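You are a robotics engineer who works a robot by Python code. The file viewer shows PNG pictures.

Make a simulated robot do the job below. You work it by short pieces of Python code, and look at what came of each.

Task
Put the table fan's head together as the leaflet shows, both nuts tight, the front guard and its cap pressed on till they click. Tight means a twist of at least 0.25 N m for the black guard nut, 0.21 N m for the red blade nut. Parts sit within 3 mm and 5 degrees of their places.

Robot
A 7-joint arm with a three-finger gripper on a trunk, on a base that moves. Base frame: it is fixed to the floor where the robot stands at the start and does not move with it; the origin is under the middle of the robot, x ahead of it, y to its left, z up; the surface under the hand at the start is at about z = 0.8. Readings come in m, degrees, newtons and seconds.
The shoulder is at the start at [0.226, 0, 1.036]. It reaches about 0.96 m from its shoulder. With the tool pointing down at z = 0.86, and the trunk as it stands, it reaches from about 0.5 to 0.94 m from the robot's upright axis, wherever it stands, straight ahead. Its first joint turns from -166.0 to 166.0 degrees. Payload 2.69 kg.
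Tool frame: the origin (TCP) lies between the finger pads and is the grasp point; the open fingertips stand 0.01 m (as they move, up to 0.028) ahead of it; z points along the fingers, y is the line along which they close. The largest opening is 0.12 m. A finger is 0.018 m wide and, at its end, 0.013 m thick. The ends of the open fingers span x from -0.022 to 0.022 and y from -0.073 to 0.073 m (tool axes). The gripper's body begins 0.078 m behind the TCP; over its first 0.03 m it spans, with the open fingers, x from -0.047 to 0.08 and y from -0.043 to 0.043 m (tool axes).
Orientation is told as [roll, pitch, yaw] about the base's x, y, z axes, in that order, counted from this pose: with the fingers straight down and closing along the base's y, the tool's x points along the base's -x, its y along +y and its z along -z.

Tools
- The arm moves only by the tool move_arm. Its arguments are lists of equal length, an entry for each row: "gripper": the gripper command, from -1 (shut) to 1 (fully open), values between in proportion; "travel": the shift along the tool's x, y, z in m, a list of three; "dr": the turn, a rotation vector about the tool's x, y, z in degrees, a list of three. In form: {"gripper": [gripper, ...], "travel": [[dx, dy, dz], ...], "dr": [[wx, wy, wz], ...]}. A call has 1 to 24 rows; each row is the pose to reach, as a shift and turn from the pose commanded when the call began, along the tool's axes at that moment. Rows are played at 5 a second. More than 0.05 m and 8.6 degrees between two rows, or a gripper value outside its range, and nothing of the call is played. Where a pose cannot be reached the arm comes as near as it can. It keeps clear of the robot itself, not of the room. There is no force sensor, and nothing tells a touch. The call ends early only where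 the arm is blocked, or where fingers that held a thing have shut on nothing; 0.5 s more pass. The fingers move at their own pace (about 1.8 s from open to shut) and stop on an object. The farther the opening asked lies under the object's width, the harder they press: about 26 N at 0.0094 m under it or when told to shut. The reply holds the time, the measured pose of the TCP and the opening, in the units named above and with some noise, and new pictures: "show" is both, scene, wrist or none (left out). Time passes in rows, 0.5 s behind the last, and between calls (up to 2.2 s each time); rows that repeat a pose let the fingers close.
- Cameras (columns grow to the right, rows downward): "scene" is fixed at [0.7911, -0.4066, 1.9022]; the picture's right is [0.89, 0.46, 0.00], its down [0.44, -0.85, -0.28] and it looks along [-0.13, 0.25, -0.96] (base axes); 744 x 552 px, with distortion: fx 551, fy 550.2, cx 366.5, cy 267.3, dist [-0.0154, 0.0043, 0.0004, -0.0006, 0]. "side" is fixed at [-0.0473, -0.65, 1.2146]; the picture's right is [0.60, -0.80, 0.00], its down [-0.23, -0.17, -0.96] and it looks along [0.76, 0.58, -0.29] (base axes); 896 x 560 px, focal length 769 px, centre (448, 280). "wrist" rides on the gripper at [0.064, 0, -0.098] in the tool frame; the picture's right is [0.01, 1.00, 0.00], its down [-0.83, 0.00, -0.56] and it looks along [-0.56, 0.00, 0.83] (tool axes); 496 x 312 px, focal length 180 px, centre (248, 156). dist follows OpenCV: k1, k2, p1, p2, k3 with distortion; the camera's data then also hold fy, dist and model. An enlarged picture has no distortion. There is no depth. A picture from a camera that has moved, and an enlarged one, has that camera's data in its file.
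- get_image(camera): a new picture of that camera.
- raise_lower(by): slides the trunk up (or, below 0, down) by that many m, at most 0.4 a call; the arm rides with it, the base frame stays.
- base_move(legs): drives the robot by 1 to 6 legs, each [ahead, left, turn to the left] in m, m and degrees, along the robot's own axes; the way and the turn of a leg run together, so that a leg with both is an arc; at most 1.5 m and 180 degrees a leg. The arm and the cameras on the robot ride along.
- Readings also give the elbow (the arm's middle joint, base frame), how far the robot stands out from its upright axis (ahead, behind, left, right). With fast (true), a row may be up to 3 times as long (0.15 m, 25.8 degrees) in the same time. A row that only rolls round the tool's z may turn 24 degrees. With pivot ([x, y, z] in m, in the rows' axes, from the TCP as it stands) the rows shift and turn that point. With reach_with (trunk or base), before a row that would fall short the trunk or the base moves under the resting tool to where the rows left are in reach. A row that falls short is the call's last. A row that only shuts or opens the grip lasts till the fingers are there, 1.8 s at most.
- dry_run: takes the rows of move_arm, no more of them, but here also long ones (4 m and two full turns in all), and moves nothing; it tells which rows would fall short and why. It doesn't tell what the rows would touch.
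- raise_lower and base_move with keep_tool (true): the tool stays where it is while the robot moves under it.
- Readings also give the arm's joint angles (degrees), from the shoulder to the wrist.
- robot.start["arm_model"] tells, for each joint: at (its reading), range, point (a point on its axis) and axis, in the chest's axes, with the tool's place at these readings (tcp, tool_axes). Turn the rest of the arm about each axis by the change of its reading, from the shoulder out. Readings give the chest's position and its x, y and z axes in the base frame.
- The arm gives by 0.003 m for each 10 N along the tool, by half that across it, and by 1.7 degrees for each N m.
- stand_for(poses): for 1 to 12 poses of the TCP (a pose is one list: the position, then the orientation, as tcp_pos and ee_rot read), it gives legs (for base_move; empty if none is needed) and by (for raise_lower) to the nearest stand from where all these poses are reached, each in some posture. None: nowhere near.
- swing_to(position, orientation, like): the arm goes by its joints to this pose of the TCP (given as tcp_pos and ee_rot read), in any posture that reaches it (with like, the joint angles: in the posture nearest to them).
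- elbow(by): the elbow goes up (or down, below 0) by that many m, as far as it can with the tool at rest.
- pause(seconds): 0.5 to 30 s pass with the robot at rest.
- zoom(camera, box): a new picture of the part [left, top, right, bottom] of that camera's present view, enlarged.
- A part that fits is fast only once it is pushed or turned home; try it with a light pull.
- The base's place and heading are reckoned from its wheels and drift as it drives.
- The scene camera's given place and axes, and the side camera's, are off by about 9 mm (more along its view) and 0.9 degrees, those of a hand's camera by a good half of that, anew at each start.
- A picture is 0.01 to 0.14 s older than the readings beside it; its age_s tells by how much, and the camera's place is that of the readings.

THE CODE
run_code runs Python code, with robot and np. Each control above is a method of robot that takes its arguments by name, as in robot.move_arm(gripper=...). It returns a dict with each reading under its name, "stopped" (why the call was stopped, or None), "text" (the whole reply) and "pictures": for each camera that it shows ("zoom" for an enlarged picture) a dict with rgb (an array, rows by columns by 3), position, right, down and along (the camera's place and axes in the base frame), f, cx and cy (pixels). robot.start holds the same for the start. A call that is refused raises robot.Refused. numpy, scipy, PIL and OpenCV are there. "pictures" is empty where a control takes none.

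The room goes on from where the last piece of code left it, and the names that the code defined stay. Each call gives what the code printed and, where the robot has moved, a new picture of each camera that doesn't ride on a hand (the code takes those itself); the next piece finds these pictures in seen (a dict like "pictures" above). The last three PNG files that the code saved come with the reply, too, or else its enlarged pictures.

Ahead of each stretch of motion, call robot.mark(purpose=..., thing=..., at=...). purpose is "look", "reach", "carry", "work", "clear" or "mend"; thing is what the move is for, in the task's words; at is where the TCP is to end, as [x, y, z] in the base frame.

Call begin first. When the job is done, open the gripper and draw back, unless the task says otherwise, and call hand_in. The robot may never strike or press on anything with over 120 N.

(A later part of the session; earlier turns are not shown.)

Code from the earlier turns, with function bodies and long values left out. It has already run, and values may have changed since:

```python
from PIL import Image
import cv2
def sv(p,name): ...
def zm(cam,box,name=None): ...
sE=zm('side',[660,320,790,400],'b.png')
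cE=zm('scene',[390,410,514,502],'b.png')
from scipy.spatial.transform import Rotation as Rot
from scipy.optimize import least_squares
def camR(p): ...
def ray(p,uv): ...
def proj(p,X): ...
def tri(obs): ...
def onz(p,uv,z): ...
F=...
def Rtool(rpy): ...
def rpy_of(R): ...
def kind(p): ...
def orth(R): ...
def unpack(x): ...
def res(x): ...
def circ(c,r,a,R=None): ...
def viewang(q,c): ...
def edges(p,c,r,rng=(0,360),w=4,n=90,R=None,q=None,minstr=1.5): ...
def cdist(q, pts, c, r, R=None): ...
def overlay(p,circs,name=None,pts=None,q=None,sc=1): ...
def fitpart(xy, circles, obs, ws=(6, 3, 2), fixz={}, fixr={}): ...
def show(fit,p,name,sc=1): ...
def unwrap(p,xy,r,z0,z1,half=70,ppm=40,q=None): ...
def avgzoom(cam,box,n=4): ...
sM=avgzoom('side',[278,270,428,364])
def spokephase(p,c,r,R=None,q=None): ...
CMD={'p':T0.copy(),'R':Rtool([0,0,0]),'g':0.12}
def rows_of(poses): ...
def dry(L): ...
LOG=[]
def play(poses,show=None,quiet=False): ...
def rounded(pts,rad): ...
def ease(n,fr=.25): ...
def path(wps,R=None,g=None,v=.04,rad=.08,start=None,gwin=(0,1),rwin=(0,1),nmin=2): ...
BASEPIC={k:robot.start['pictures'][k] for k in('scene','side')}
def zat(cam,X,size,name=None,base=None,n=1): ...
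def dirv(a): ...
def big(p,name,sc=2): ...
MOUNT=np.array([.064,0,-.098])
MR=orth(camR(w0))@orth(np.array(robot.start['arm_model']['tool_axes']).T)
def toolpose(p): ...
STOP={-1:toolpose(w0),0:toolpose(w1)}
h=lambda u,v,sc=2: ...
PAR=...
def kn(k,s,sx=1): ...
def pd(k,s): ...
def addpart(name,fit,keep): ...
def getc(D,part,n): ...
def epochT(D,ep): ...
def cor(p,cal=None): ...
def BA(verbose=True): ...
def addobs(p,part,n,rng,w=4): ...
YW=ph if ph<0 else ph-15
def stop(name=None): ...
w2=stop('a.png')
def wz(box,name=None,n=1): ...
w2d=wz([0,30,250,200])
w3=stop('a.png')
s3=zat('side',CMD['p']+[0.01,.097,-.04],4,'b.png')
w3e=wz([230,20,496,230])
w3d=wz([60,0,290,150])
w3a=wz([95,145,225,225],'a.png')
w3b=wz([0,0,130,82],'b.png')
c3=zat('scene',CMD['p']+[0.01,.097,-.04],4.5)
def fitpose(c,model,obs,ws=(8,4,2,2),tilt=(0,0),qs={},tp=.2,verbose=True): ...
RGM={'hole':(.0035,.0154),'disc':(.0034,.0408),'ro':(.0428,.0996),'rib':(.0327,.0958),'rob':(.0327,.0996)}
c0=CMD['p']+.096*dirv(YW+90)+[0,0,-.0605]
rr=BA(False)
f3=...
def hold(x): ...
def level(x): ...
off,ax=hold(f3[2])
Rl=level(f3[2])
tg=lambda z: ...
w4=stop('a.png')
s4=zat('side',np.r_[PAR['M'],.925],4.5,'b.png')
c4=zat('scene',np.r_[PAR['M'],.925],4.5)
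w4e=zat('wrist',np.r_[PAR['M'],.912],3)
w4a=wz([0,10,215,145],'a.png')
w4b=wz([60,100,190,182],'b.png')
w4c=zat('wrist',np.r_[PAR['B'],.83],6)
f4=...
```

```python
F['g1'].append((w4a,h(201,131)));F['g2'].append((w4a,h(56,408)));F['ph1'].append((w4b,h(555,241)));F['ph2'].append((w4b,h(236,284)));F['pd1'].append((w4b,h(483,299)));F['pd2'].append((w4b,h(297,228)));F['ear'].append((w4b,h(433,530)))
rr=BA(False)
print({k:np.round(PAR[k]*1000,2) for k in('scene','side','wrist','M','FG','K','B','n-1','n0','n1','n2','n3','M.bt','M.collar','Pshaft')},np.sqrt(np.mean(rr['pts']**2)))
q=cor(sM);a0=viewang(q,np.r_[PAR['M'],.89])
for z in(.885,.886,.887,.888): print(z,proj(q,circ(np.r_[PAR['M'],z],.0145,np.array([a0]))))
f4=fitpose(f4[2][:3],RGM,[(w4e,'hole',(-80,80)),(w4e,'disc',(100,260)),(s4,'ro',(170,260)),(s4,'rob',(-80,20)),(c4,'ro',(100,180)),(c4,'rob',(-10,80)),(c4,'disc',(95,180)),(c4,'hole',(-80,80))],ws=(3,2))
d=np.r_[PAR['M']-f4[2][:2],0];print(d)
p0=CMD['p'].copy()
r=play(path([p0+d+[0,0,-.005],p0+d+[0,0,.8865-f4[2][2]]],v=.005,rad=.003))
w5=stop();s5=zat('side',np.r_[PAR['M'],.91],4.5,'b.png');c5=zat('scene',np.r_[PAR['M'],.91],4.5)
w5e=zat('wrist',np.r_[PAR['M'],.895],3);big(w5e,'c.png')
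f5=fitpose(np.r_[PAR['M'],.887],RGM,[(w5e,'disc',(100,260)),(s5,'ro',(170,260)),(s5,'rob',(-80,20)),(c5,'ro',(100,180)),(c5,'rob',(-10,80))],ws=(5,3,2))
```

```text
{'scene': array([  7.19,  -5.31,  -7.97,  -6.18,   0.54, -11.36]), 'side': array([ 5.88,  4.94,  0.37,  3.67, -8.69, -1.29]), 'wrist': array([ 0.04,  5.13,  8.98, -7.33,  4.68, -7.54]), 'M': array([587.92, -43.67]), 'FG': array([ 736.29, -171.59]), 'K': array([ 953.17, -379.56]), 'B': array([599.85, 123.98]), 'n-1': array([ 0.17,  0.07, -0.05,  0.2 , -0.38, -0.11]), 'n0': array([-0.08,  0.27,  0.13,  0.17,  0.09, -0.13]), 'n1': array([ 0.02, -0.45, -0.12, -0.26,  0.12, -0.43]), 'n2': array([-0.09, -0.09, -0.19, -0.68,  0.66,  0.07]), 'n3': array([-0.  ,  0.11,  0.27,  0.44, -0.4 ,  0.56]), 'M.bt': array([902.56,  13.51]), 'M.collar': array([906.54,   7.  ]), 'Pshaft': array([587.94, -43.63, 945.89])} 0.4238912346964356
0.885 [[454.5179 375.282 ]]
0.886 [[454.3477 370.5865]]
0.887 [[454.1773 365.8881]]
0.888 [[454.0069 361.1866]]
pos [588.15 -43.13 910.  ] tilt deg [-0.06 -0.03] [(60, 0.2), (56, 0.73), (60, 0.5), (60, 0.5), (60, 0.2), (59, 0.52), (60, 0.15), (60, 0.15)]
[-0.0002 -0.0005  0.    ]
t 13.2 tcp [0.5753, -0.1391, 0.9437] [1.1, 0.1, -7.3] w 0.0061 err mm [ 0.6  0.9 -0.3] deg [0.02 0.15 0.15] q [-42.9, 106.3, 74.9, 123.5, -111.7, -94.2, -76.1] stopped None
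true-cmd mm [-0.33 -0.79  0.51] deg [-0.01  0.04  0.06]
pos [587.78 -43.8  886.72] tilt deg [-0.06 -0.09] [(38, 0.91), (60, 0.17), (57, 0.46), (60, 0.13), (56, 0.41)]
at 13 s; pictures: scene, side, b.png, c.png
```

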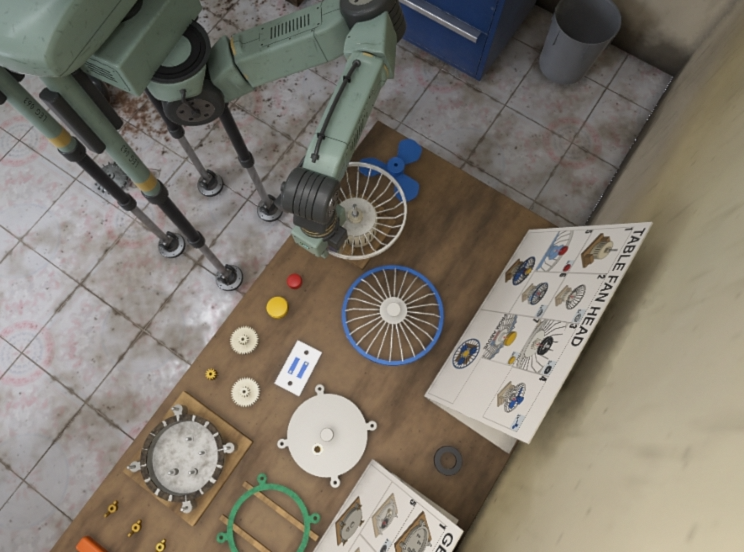

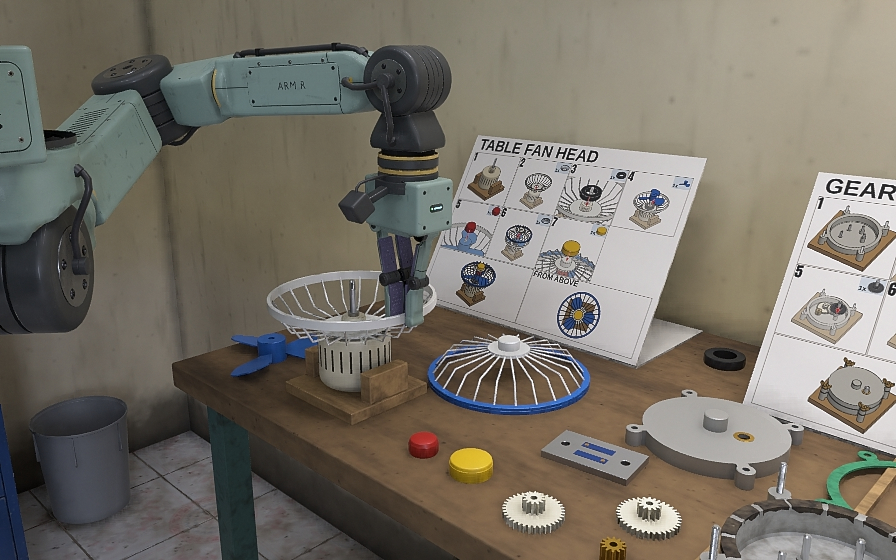

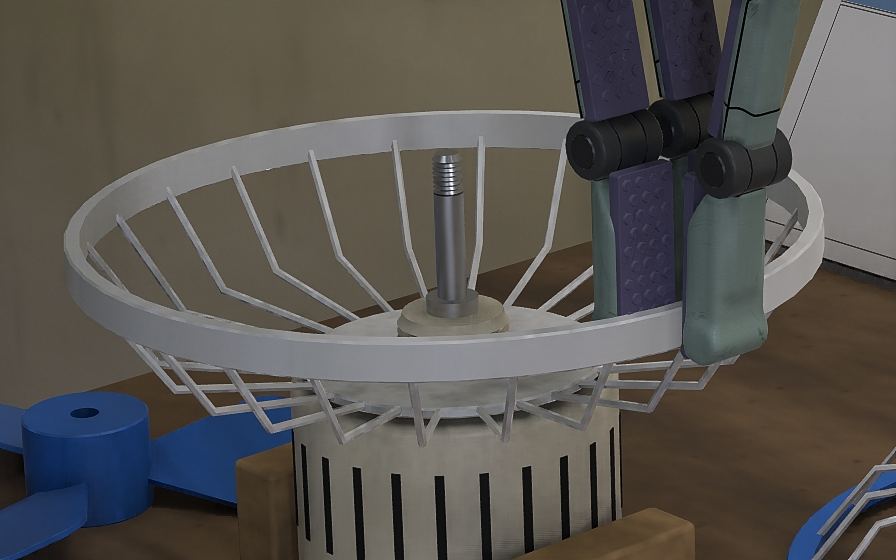

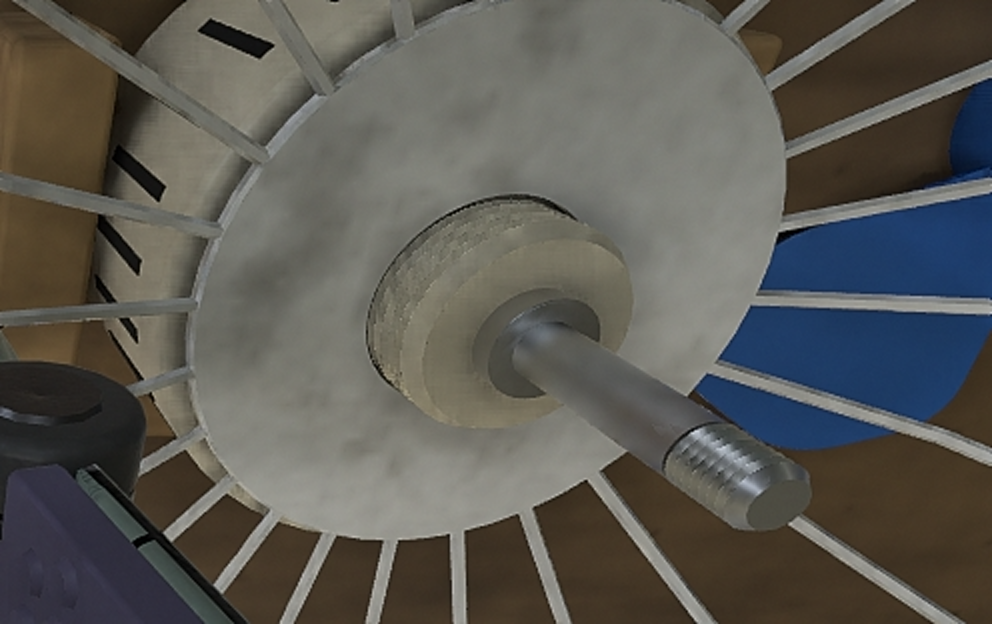

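```python
STOP[4]=toolpose(w5);F['shaft'].append((w5e,h(778,503)))
addobs(w5e,'M','collar',(-120,120),4)
p0=CMD['p']+[0,0,-.0012];Rl=CMD['R']
play([(p0,Rl,0.0)],quiet=True)
robot.mark(purpose='clear',thing='rear guard',at=(p0+[.03,-.03,.06]).tolist())
ps=[(p0,Rl,.02)]+path([p0+[0,0,.04],p0+[.03,-.03,.06]],Rtool([0,0,YW]),.05,v=.022,rad=.02,start=(p0,Rl,.02),gwin=(.3,1),rwin=(.3,1))
r=play(ps)
s6=zat('side',np.r_[PAR['M'],.91],4.5);c6=zat('scene',np.r_[PAR['M'],.91],4.5)
f6=fitpose(np.r_[PAR['M'],.886],RGM,[(s6,'ro',(170,260)),(s6,'rob',(-80,80)),(c6,'ro',(100,180)),(c6,'rob',(20,80))],ws=(5,3,2))
def undist(p,uv):
    K=np.array([[p['f'],0,p['cx']],[0,p['fy'],p['cy']],[0,0,1]]);return cv2.undistortPoints(np.array([[uv]],float),K,np.array(p['dist']),P=K)[0,0]
qs_,qc_=cor(BASEPIC['side']),cor(BASEPIC['scene'])
for n,a,b in(('fan top R',(706,158),(529,443)),('fan bot R',(636,364),(425,396)),('gear top L',(819,172),(458,521)),('gear bot L',(743,403),(374,460))):
    print(n,*tri([(qs_,a),(qc_,undist(qc_,b))]))
print('table back edge',onz(cor(cE),(640,425),.8),onz(cor(sE),(690,188),.8))
print('front edge',[onz(qc_,undist(qc_,u),.8) for u in((379,121),(260,277),(160,407))])
print('feet',[onz(qc_,undist(qc_,u),.02) for u in((270,208),(230,278),(209,184),(171,245))])
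```

```text
t 15.9 tcp [0.6043, -0.1686, 1.0022] [0.0, 0.1, -7.3] w 0.0494 err mm [-0.4  1.4 -0.6] deg [0.01 0.1  0.15] q [-36.9, 110.2, 71.7, 112.0, -115.8, -98.3, -72.9] stopped None
pos [587.89 -43.88 885.17] tilt deg [-0.08 -0.06] [(60, 0.11), (54, 0.53), (57, 0.16), (57, 0.32)]
fan top R [ 1.0128 -0.309   1.0662] [0.4, 0.4]
fan bot R [ 0.8643 -0.2908  0.808 ] [0.3, 0.3]
gear top L [ 0.9638 -0.457   1.0668] [5.1, 5.1]
gear bot L [ 0.8278 -0.4412  0.8089] [0.1, 0.1]
table back edge [ 1.0527 -0.3714  0.8   ] [ 1.049  -0.4007  0.8   ]
front edge [array([0.5115, 0.2218, 0.8   ]), array([ 0.4527, -0.2233,  0.8   ]), array([ 0.4089, -0.5421,  0.8   ])]
feet [array([0.1123, 0.1491, 0.02  ]), array([ 0.1176, -0.1499,  0.02  ]), array([-0.1418,  0.1317,  0.02  ]), array([-0.1388, -0.1385,  0.02  ])]
at 16 s; pictures: scene, side, 090_zoom.png, 091_zoom.png
```

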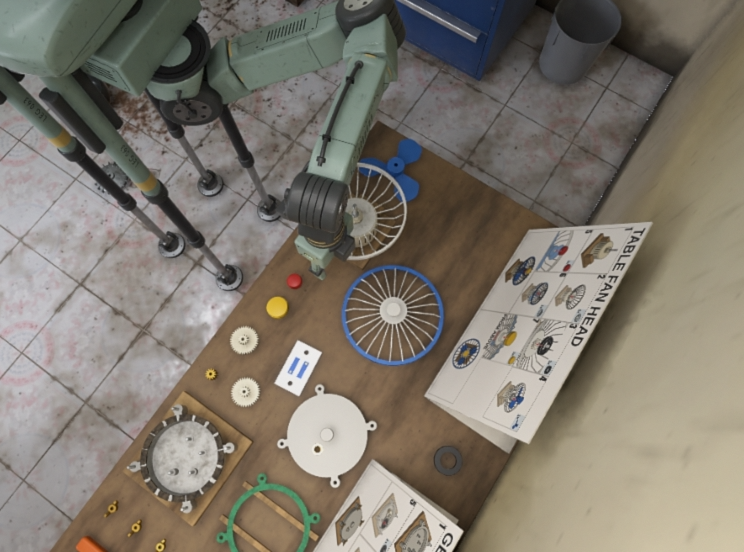

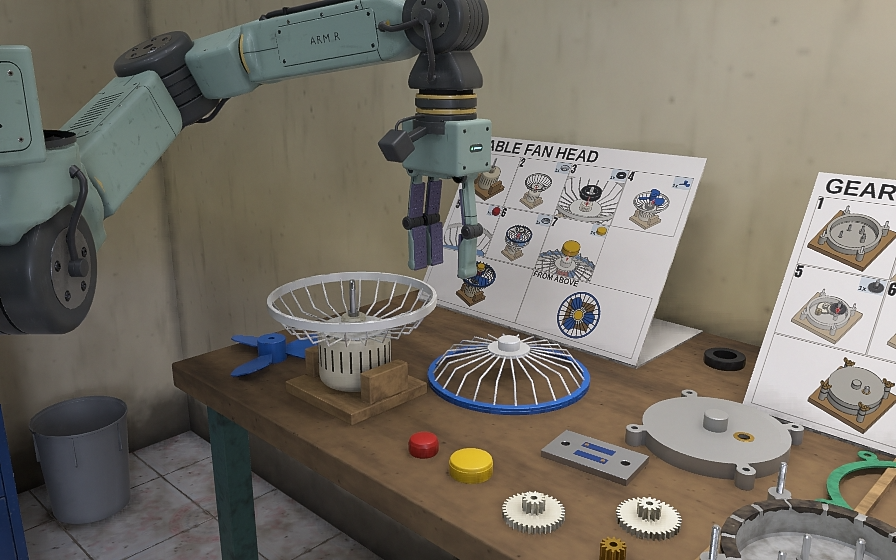

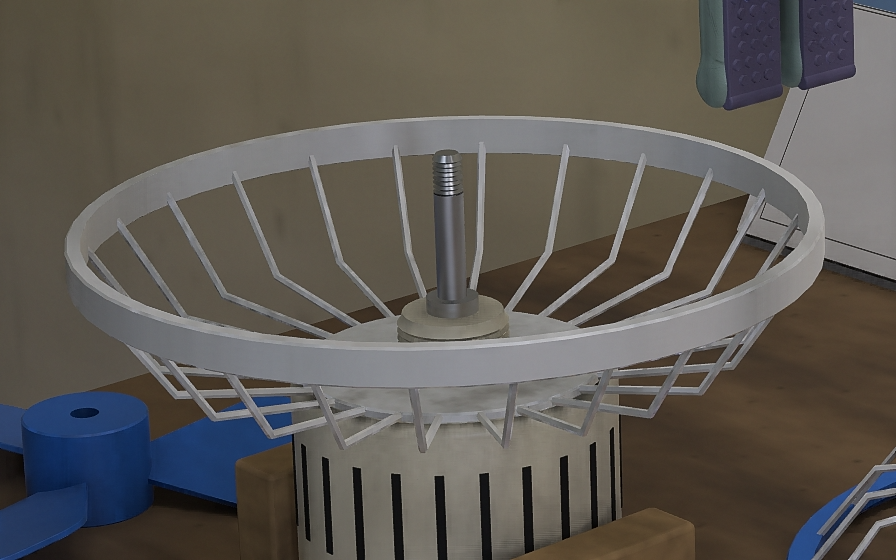

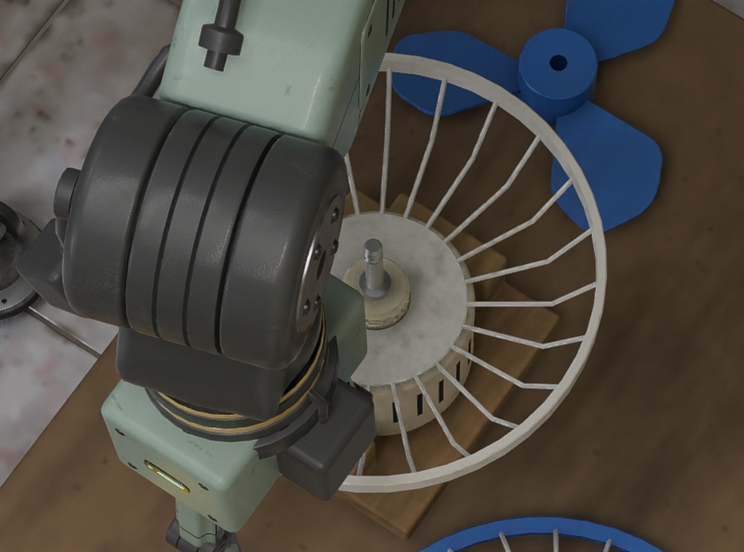

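```python
robot.mark(purpose='reach',thing='black guard nut',at=[float(PAR['K'][0]),float(PAR['K'][1]),0.83])
def basemove(leg):
    b0=np.array(LOG[-1]['r']['robot x, y, heading']);r=robot.base_move(legs=[leg]);print(r['text'])
    b1=np.array(r['robot x, y, heading']);Rz=Rot.from_euler('z',b1[2]-b0[2],degrees=True).as_matrix()
    CMD['p']=Rz@(CMD['p']-np.r_[b0[:2],0])+np.r_[b1[:2],0];CMD['R']=Rz@CMD['R']
    LOG.append(dict(r=r,p=CMD['p'].copy(),R=CMD['R'].copy(),g=CMD['g'],e=np.array(r['tcp_pos'])-CMD['p']));print(LOG[-1]['e'])
    return r
r=basemove([.14,-.07,0]);w7=stop('a.png')
K=PAR['K'];r=dry([(.82,-.36,.95,YW),(K[0],K[1],.89,YW),(K[0],K[1],.83,YW)])
```

```text
time_s: 17.6
tcp_pos: [0.744, -0.2416, 1.0014]
ee_rot: [0.0, 0.0, -7.5]
grip_width: 0.0494
joint angles: [-36.9, 110.2, 71.8, 112.0, -115.7, -98.2, -72.9]
elbow: [0.6539, 0.105, 1.1687]
trunk travel left (down, up): [-0.613, 0.0]
robot x, y, heading: [0.1392, -0.0701, -0.2]
stands out: [0.654, 0.306, 0.306, 0.306]
chest position: [0.2663, -0.0693, 1.0362]
chest axes: [[1.0, -0.0028, -0.0005], [0.0028, 1.0, 0.0002], [0.0005, -0.0002, 1.0]]
[ 0.0024  0.0009 -0.0014]
true-cmd mm [1.64 1.76 0.26] deg [-0.04  0.03  0.04]
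every row is in reach
at 18 s; pictures: scene, side, a.png
```

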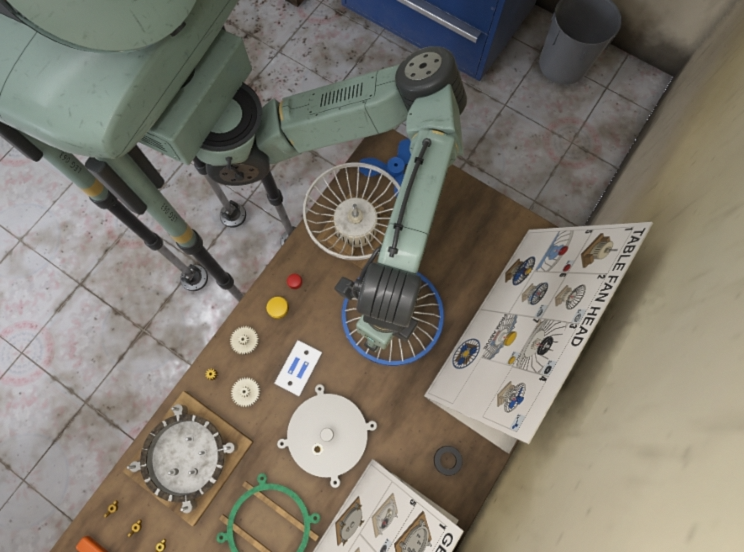

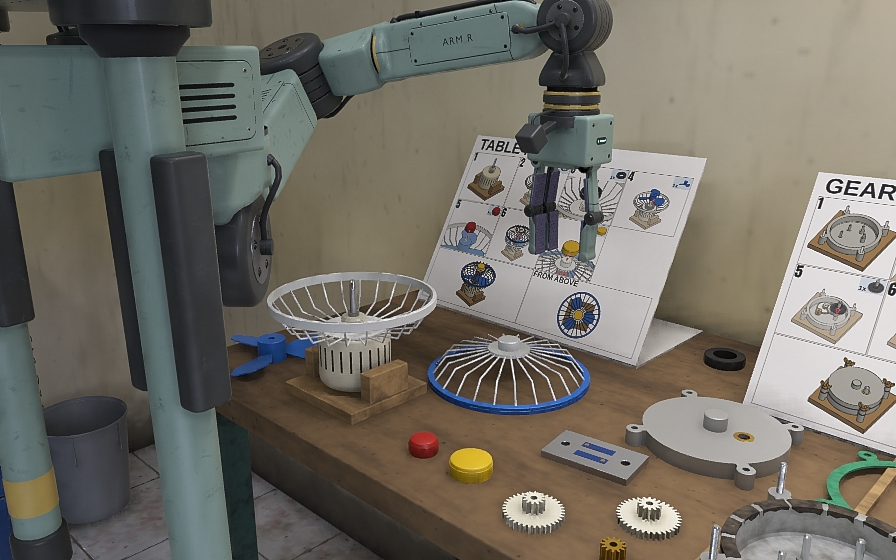

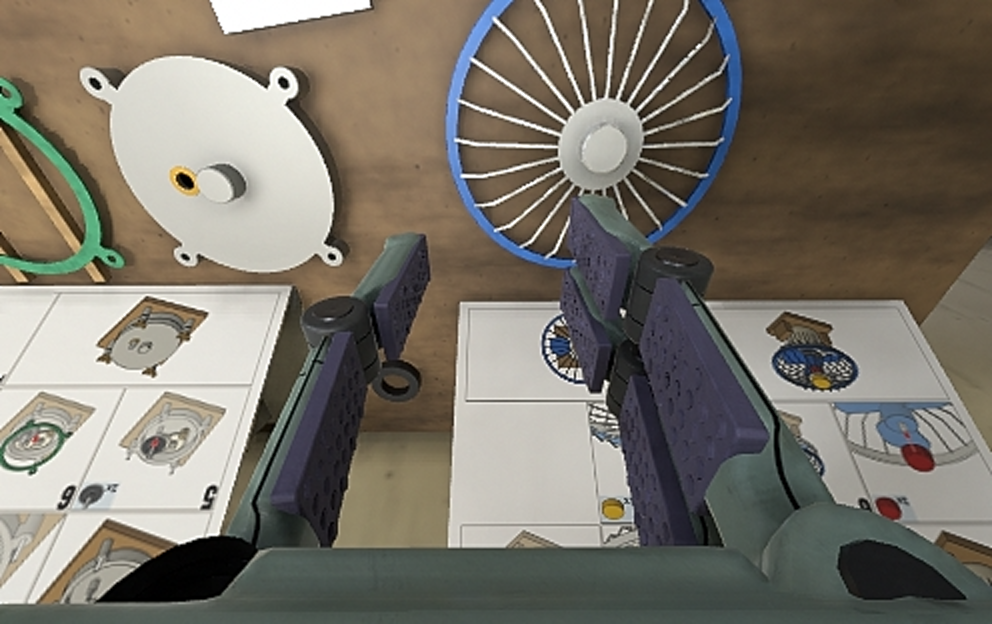

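```python
w7a=wz([170,140,290,216],'a.png');w7b=wz([95,5,215,81],'b.png');w7c=zat('wrist',np.r_[PAR['FG'],.844],3.5)
for n,p in(('l1',w7a),('l2',w7a),('ear',w7b)): print(n,(proj(cor(p),PAR['P'+n])+.5)*2-.5)
overlay(w7c,[getc(PAR,'FG','disc')],'c.png',sc=2);print(len(LOG)-1)
```

```text
l1 [[536.9003 120.7815]]
l2 [[524.8773 498.498 ]]
ear [[393.4853 306.4878]]
7
at 18 s; pictures: a.png, b.png, c.png
```

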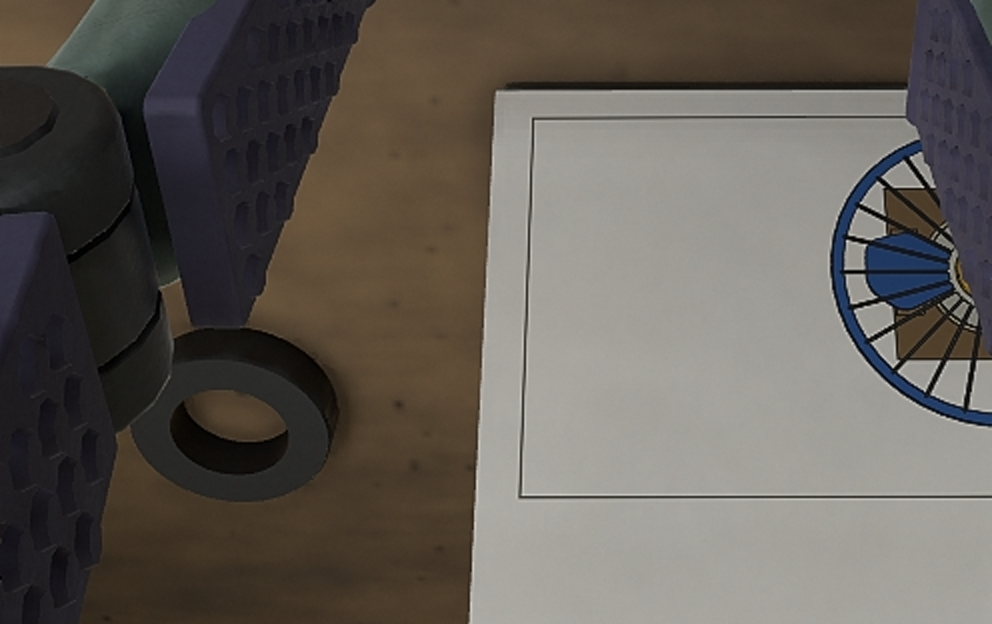

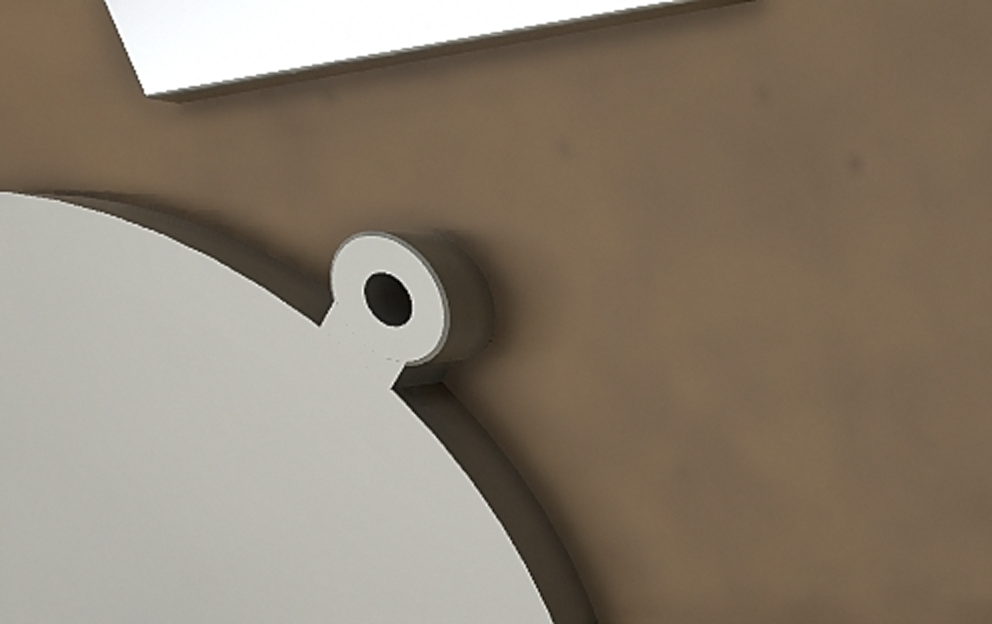

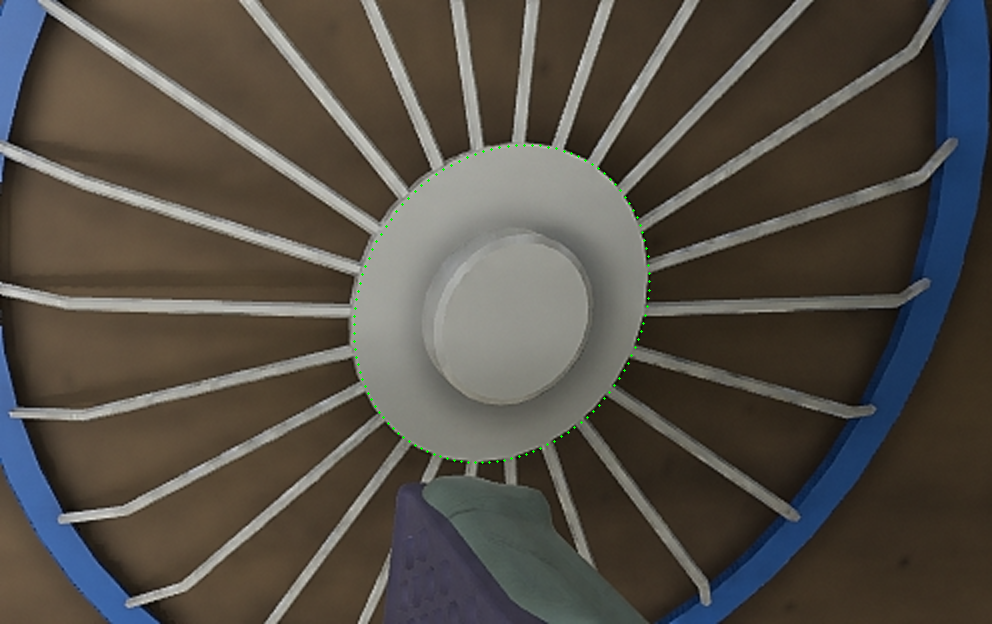

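```python
class EP(dict):
    def get(s,k,d=None):
        ks=[a for a in s if k is not None and a<=k];return s[max(ks)] if ks else None
EPOCH=EP({7:'e1'});PAR['e1']=np.zeros(3);STOP[7]=toolpose(w7)
F['l1'].append((w7a,h(533,118)));F['l2'].append((w7a,h(520,496)));F['ear'].append((w7b,h(388,299)))
addobs(w7c,'FG','disc',(80,280));addobs(w7a,'K','hole',(100,260),4)
rr=BA(False);print({k:np.round(PAR[k]*1000,2) for k in('wrist','M','FG','K','B','e1','n4','n7')})
def truetool(w):
    c=PAR['wrist'];q=cor(w);Rn=Rot.from_rotvec(-c[3:]).as_matrix()@camR(q);pos=q['position']-Rn.T@c[:3]
    Rt=Rn.T@MR;return pos-Rt@MOUNT,Rt
t,Rt=truetool(w7);print(t,rpy_of(Rt),CMD['p'],rpy_of(CMD['R']))
def resync(t,Rt):
    CMD['p']=np.r_[t[:2],CMD['p'][2]];dz=Rot.from_matrix(Rt@CMD['R'].T).as_rotvec()[2];CMD['R']=Rot.from_rotvec([0,0,dz]).as_matrix()@CMD['R']
resync(t,Rt)
def stop(name=None):
    w=robot.get_image(camera='wrist')['pictures']['wrist'];w['log']=len(LOG)-1;t,Rt=truetool(w)
    print('cam-cmd mm',np.round((t-CMD['p'])*1000,2),'deg',np.round(Rot.from_matrix(Rt@CMD['R'].T).as_rotvec(degrees=True),2))
    if name: big(w,name)
    return w
K=PAR['K']
r=play(path([[.82,-.363,.94],[K[0],K[1],.895],[K[0],K[1],.852]],Rtool([0,0,YW]),.075,v=.035,rad=.05,gwin=(0,.6)))
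w8=stop('a.png');w8k=zat('wrist',np.r_[K,.81],3.5);s8=zat('side',np.r_[K,.83],6,'b.png')
KM={'hole':(.014,.0155),'o':(.0135,.026),'b':(.001,.026),'hb':(0.0,.0155)}
f8=fitpose(np.r_[K,.8003],KM,[(w8k,'hole',(-80,80)),(w8k,'o',(110,250)),(w8k,'b',(-60,60))],tp=1e-4);show(f8,w8k,'c.png',2)
```

```text
{'wrist': array([ 0.11,  5.07,  8.95, -7.36,  4.67, -7.16]), 'M': array([587.88, -43.75]), 'FG': array([ 736.31, -171.62]), 'K': array([ 953.28, -379.54]), 'B': array([599.77, 123.9 ]), 'e1': array([ 0.23, -0.11,  3.25]), 'n4': array([ 0.18, -0.12, -0.06, -0.2 , -0.35,  0.01]), 'n7': array([ 0.  , -0.03,  0.05, -0.08, -0.08, -0.06])}
[ 0.7439 -0.2404  1.003 ] [-0.0364  0.0268 -7.4252] [ 0.7416 -0.2425  1.0028] [ 0.      0.     -7.6475]
t 20.6 tcp [0.952, -0.3803, 0.851] [0.0, -0.2, -7.6] w 0.0747 err mm [-1.3 -0.8 -1. ] deg [-0.03 -0.2  -0.15] q [-1.0, 97.2, 93.8, 57.4, -97.9, -90.6, -48.8] stopped None
cam-cmd mm [ 0.03 -0.04  0.12] deg [-0.   -0.2  -0.01]
pos [ 953.06 -379.27  800.18] tilt deg [-0.  0.] [(59, 0.37), (60, 0.39), (47, 0.48)]
at 21 s; pictures: scene, side, a.png, b.png, c.png
```

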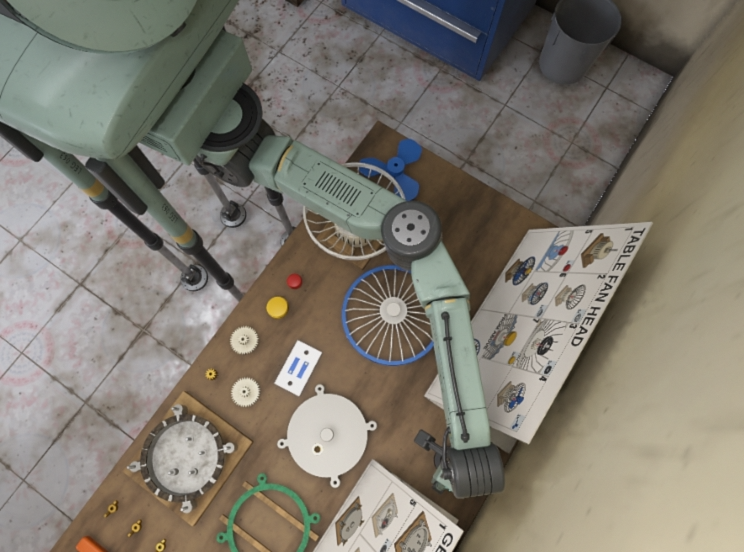

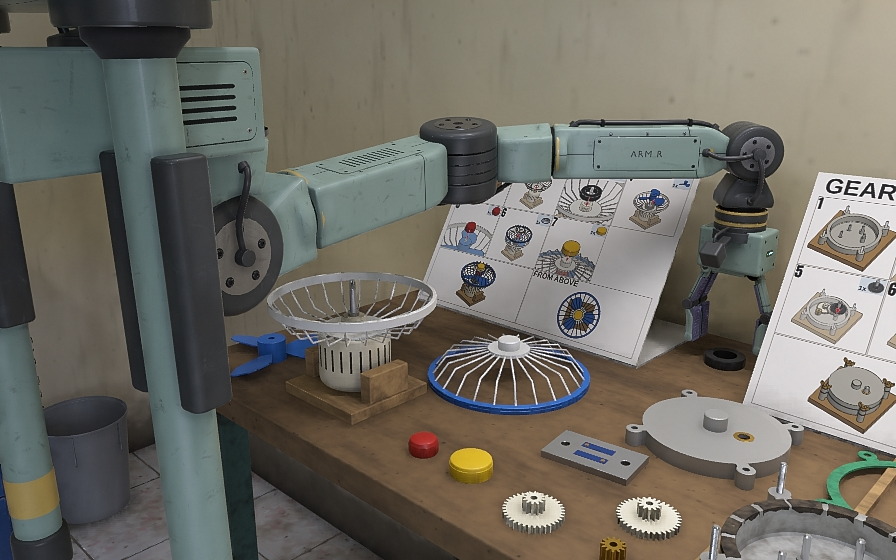

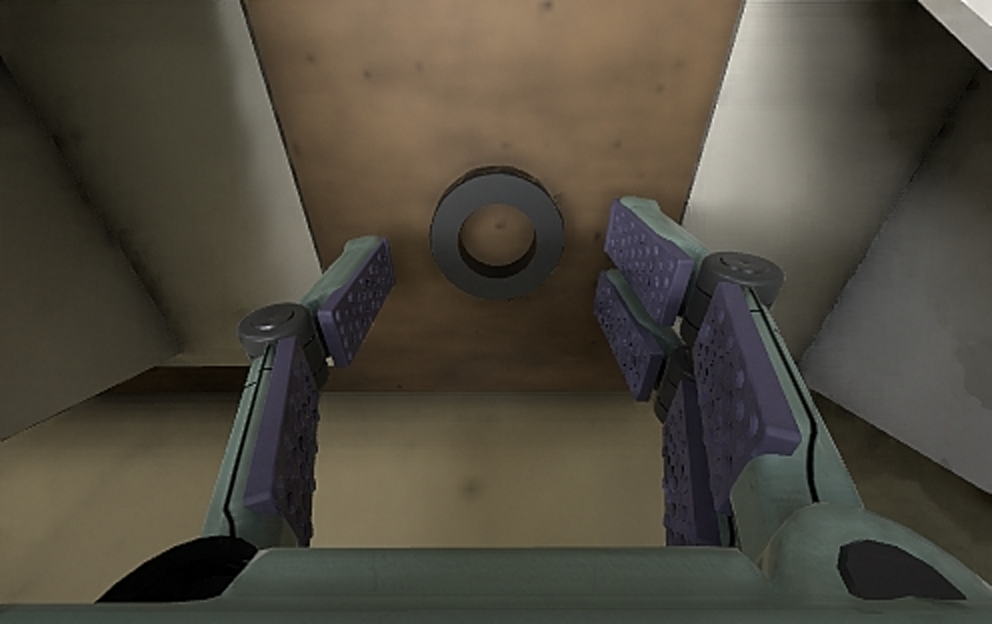

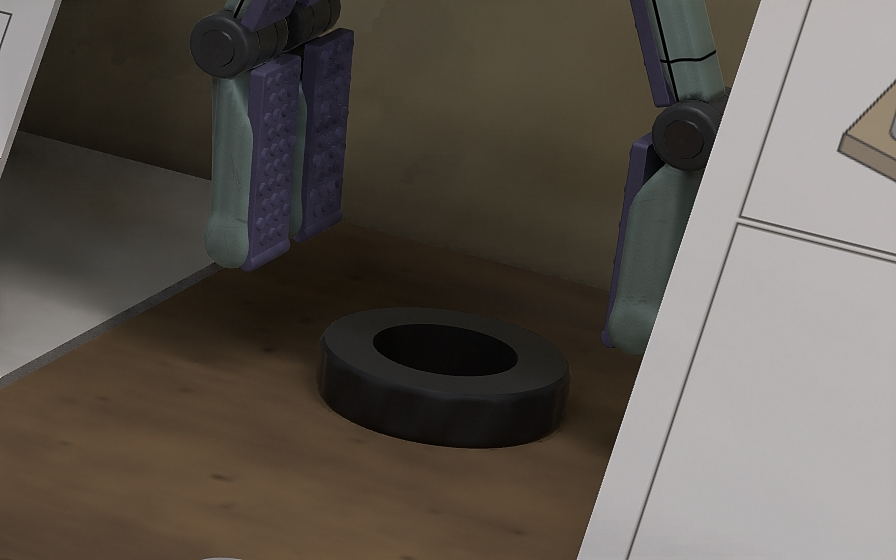

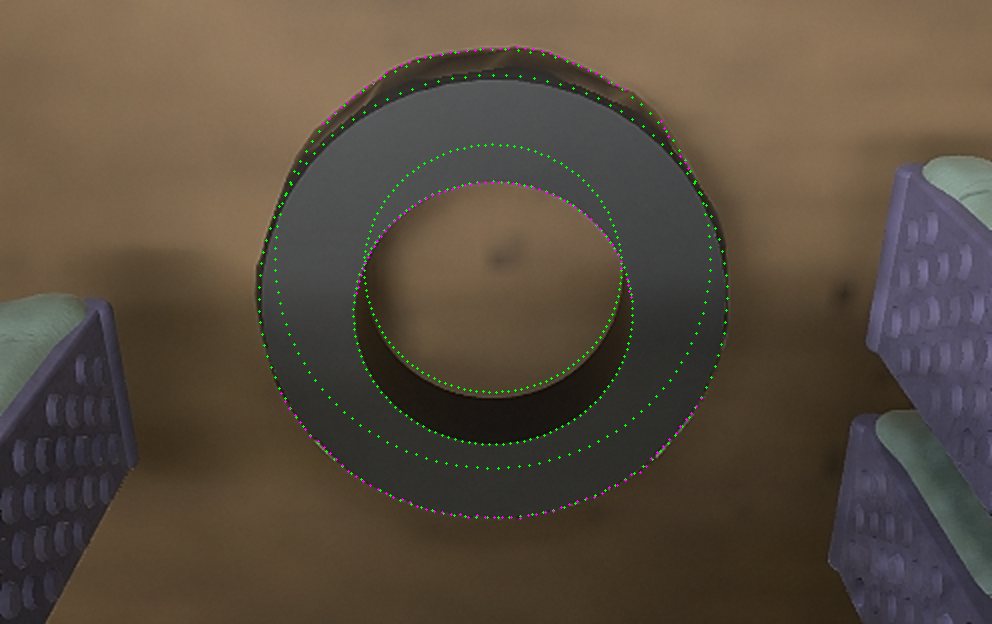

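```python
G2=np.r_[f8[2][:2],.830];Rg=CMD['R']
ps=path([G2],g=.064,v=.01)+[(G2,Rg,.038)]
r=play(ps)
w9=stop();w9k=zat('wrist',np.r_[K,.81],3)
f9=fitpose(np.r_[K,.8003],KM,[(w9k,'hole',(0,360)),(w9k,'o',(125,235))],tp=1e-4);show(f9,w9k,'c.png',2)
```

```text
t 22.2 tcp [0.9521, -0.3805, 0.8289] [0.0, -0.2, -7.6] w 0.0527 err mm [-1.  -1.2 -1.1] deg [-0.03 -0.2  -0.15] q [-1.2, 95.2, 94.2, 58.0, -96.5, -89.2, -49.2] stopped None
cam-cmd mm [ 0.52  0.08 -0.67] deg [ 0.06 -0.3  -0.03]
pos [ 953.81 -379.04  799.29] tilt deg [-0. -0.] [(60, 0.23), (60, 0.24)]
at 22 s; pictures: scene, side, c.png
```

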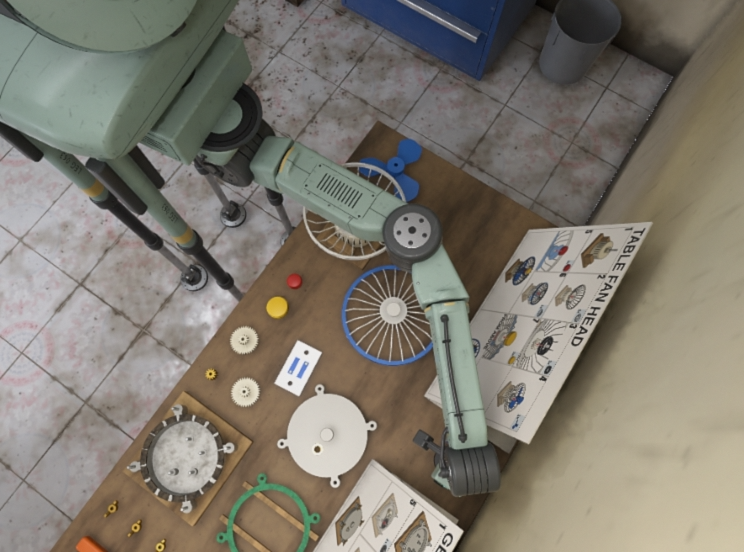

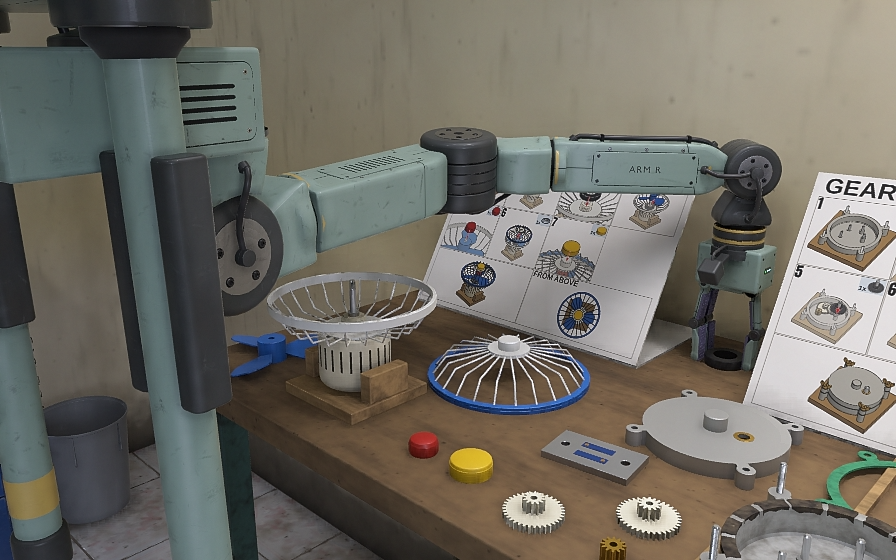

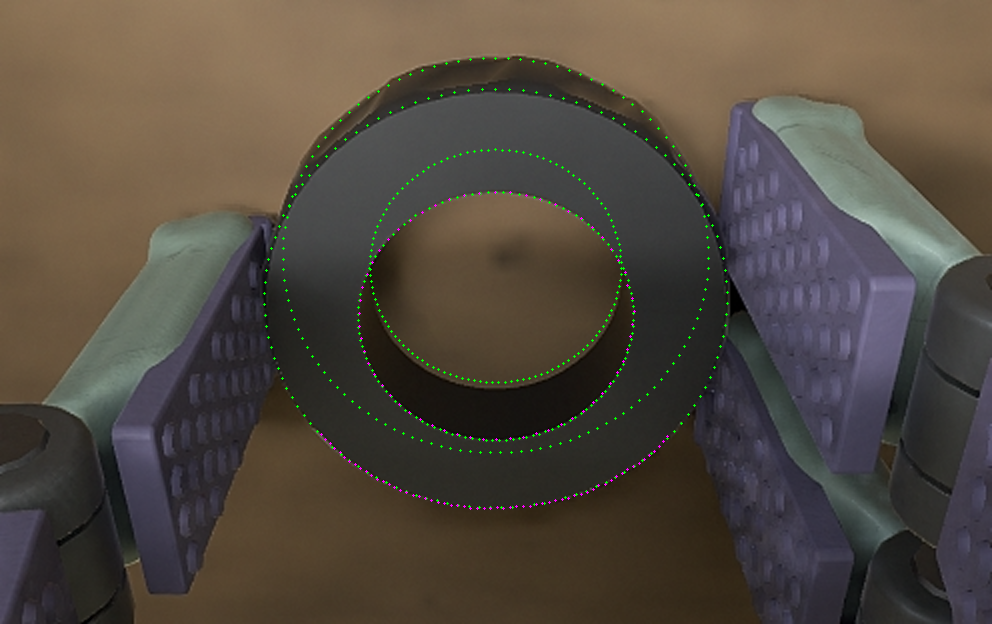

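```python
M=PAR['M']
robot.mark(purpose='carry',thing='black guard nut',at=[float(M[0]),float(M[1]),.925])
ps=path([G2+[0,0,.06],[.81,-.362,.94],[M[0]+.14,M[1]-.07,.995]],Rtool([0,0,88]),v=.04,rad=.05,rwin=(.36,1));print(len(ps))
print(robot.dry_run(**rows_of(ps[:24]))['text'])
r=play(ps)
r=basemove([-.14,.07,0])
w10=stop('a.png')
```

```text
25
every row is in reach
t 27.5 tcp [0.7291, -0.1167, 0.9934] [-0.1, 0.0, 87.1] w 0.0527 err mm [ 0.6 -1.1 -1.2] deg [-0.   -0.1  -0.26] q [-59.9, 110.9, 68.8, 121.4, -118.8, -95.9, -154.3] stopped None
t 28.3 tcp [0.7268, -0.1139, 0.9946] [-0.1, -0.1, 87.9] w 0.0527 err mm [-1.1 -0.2 -0.4] deg [ 0.1 -0.1 -0.1] q [-60.2, 110.9, 68.8, 121.6, -118.8, -95.8, -154.9] stopped None
time_s: 30.0
tcp_pos: [0.5902, -0.0427, 0.9938]
ee_rot: [-0.1, -0.2, 87.8]
grip_width: 0.0527
joint angles: [-60.2, 110.9, 68.8, 121.6, -118.8, -95.9, -154.8]
elbow: [0.4231, 0.2721, 1.1767]
trunk travel left (down, up): [-0.612, 0.001]
robot x, y, heading: [0.0058, 0.0015, -0.4]
stands out: [0.635, 0.306, 0.339, 0.306]
chest position: [0.129, 0.0024, 1.0353]
chest axes: [[1.0, -0.0038, 0.0003], [0.0038, 1.0, -0.0002], [-0.0003, 0.0002, 1.0]]
[-0.0011  0.0058 -0.0012]
cam-cmd mm [ 0.19  5.48 -0.11] deg [ 0.17 -0.02  0.04]
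at 30 s; pictures: scene, side, a.png
```

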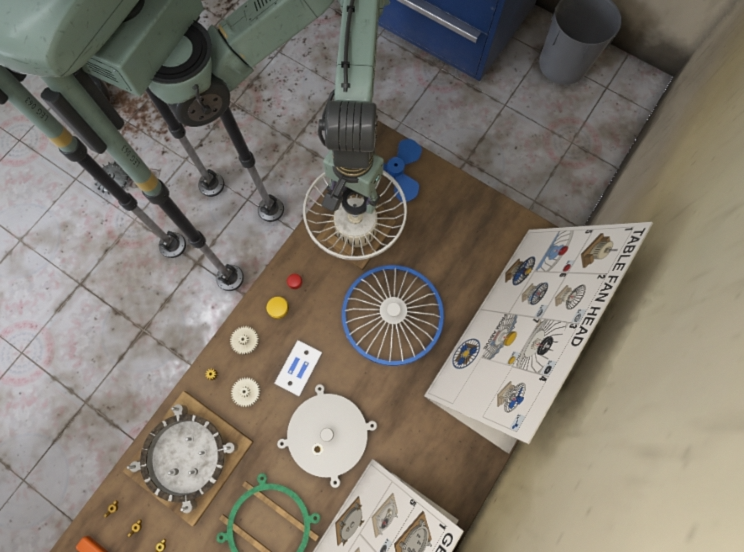

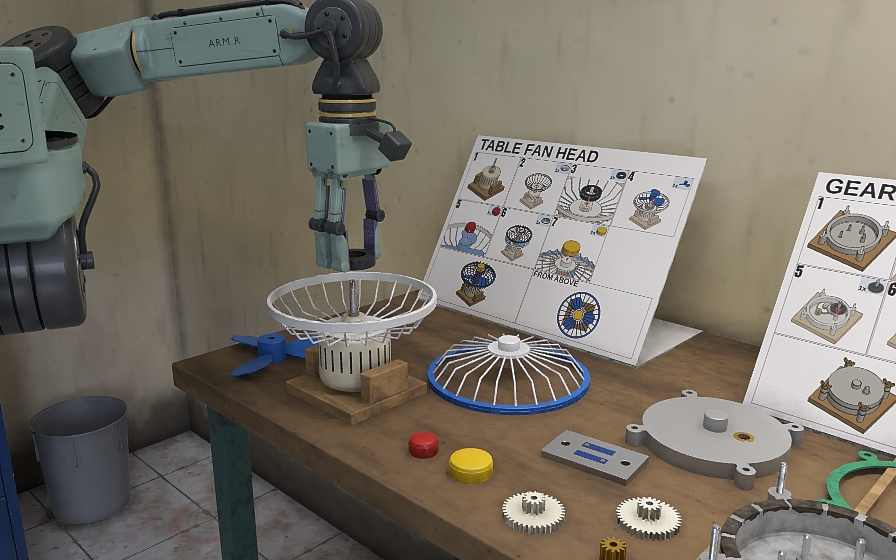

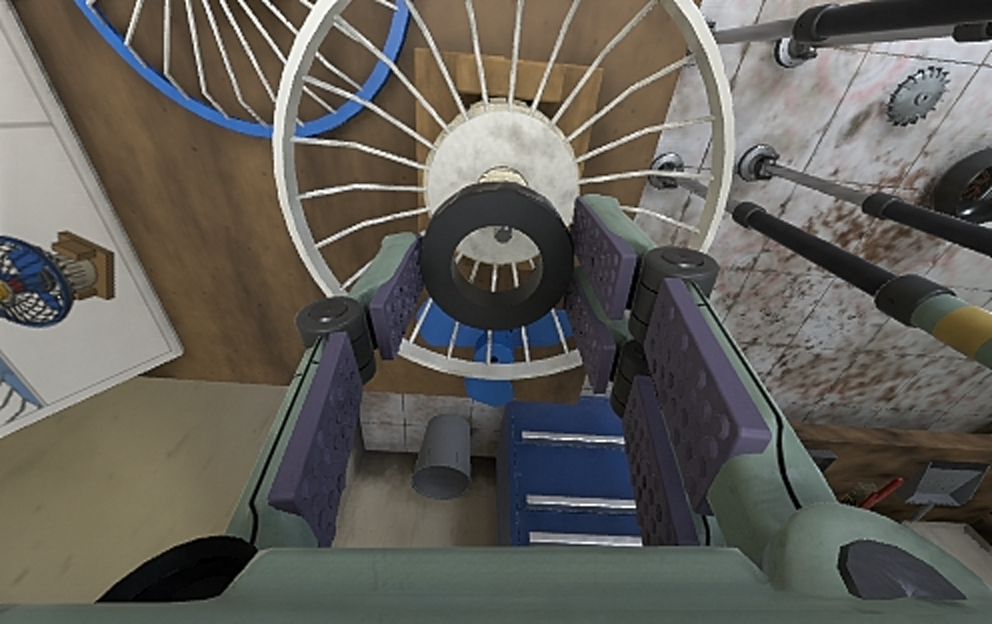

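```python
L=len(LOG)-1;print(L);EPOCH[L]='e2';PAR['e2']=PAR['e1'].copy();STOP[L]=toolpose(w10)
w10k=wz([170,85,330,186],'a.png',n=2);w10g=wz([120,0,380,164]);w10l=wz([0,110,130,192],'b.png');w10b=wz([205,155,288,207])
sL2=zm('side',[400,240,550,334]);cL2=zm('scene',[490,205,614,297])
Image.fromarray(np.hstack([sL2['rgb'][:552,:500],cL2['rgb'][:,100:600]])).save('c.png')
s10=zat('side',np.r_[M,.96],6);c10=zat('scene',np.r_[M,.93],4.5)
```

```text
12
at 30 s; pictures: a.png, b.png, c.png
```

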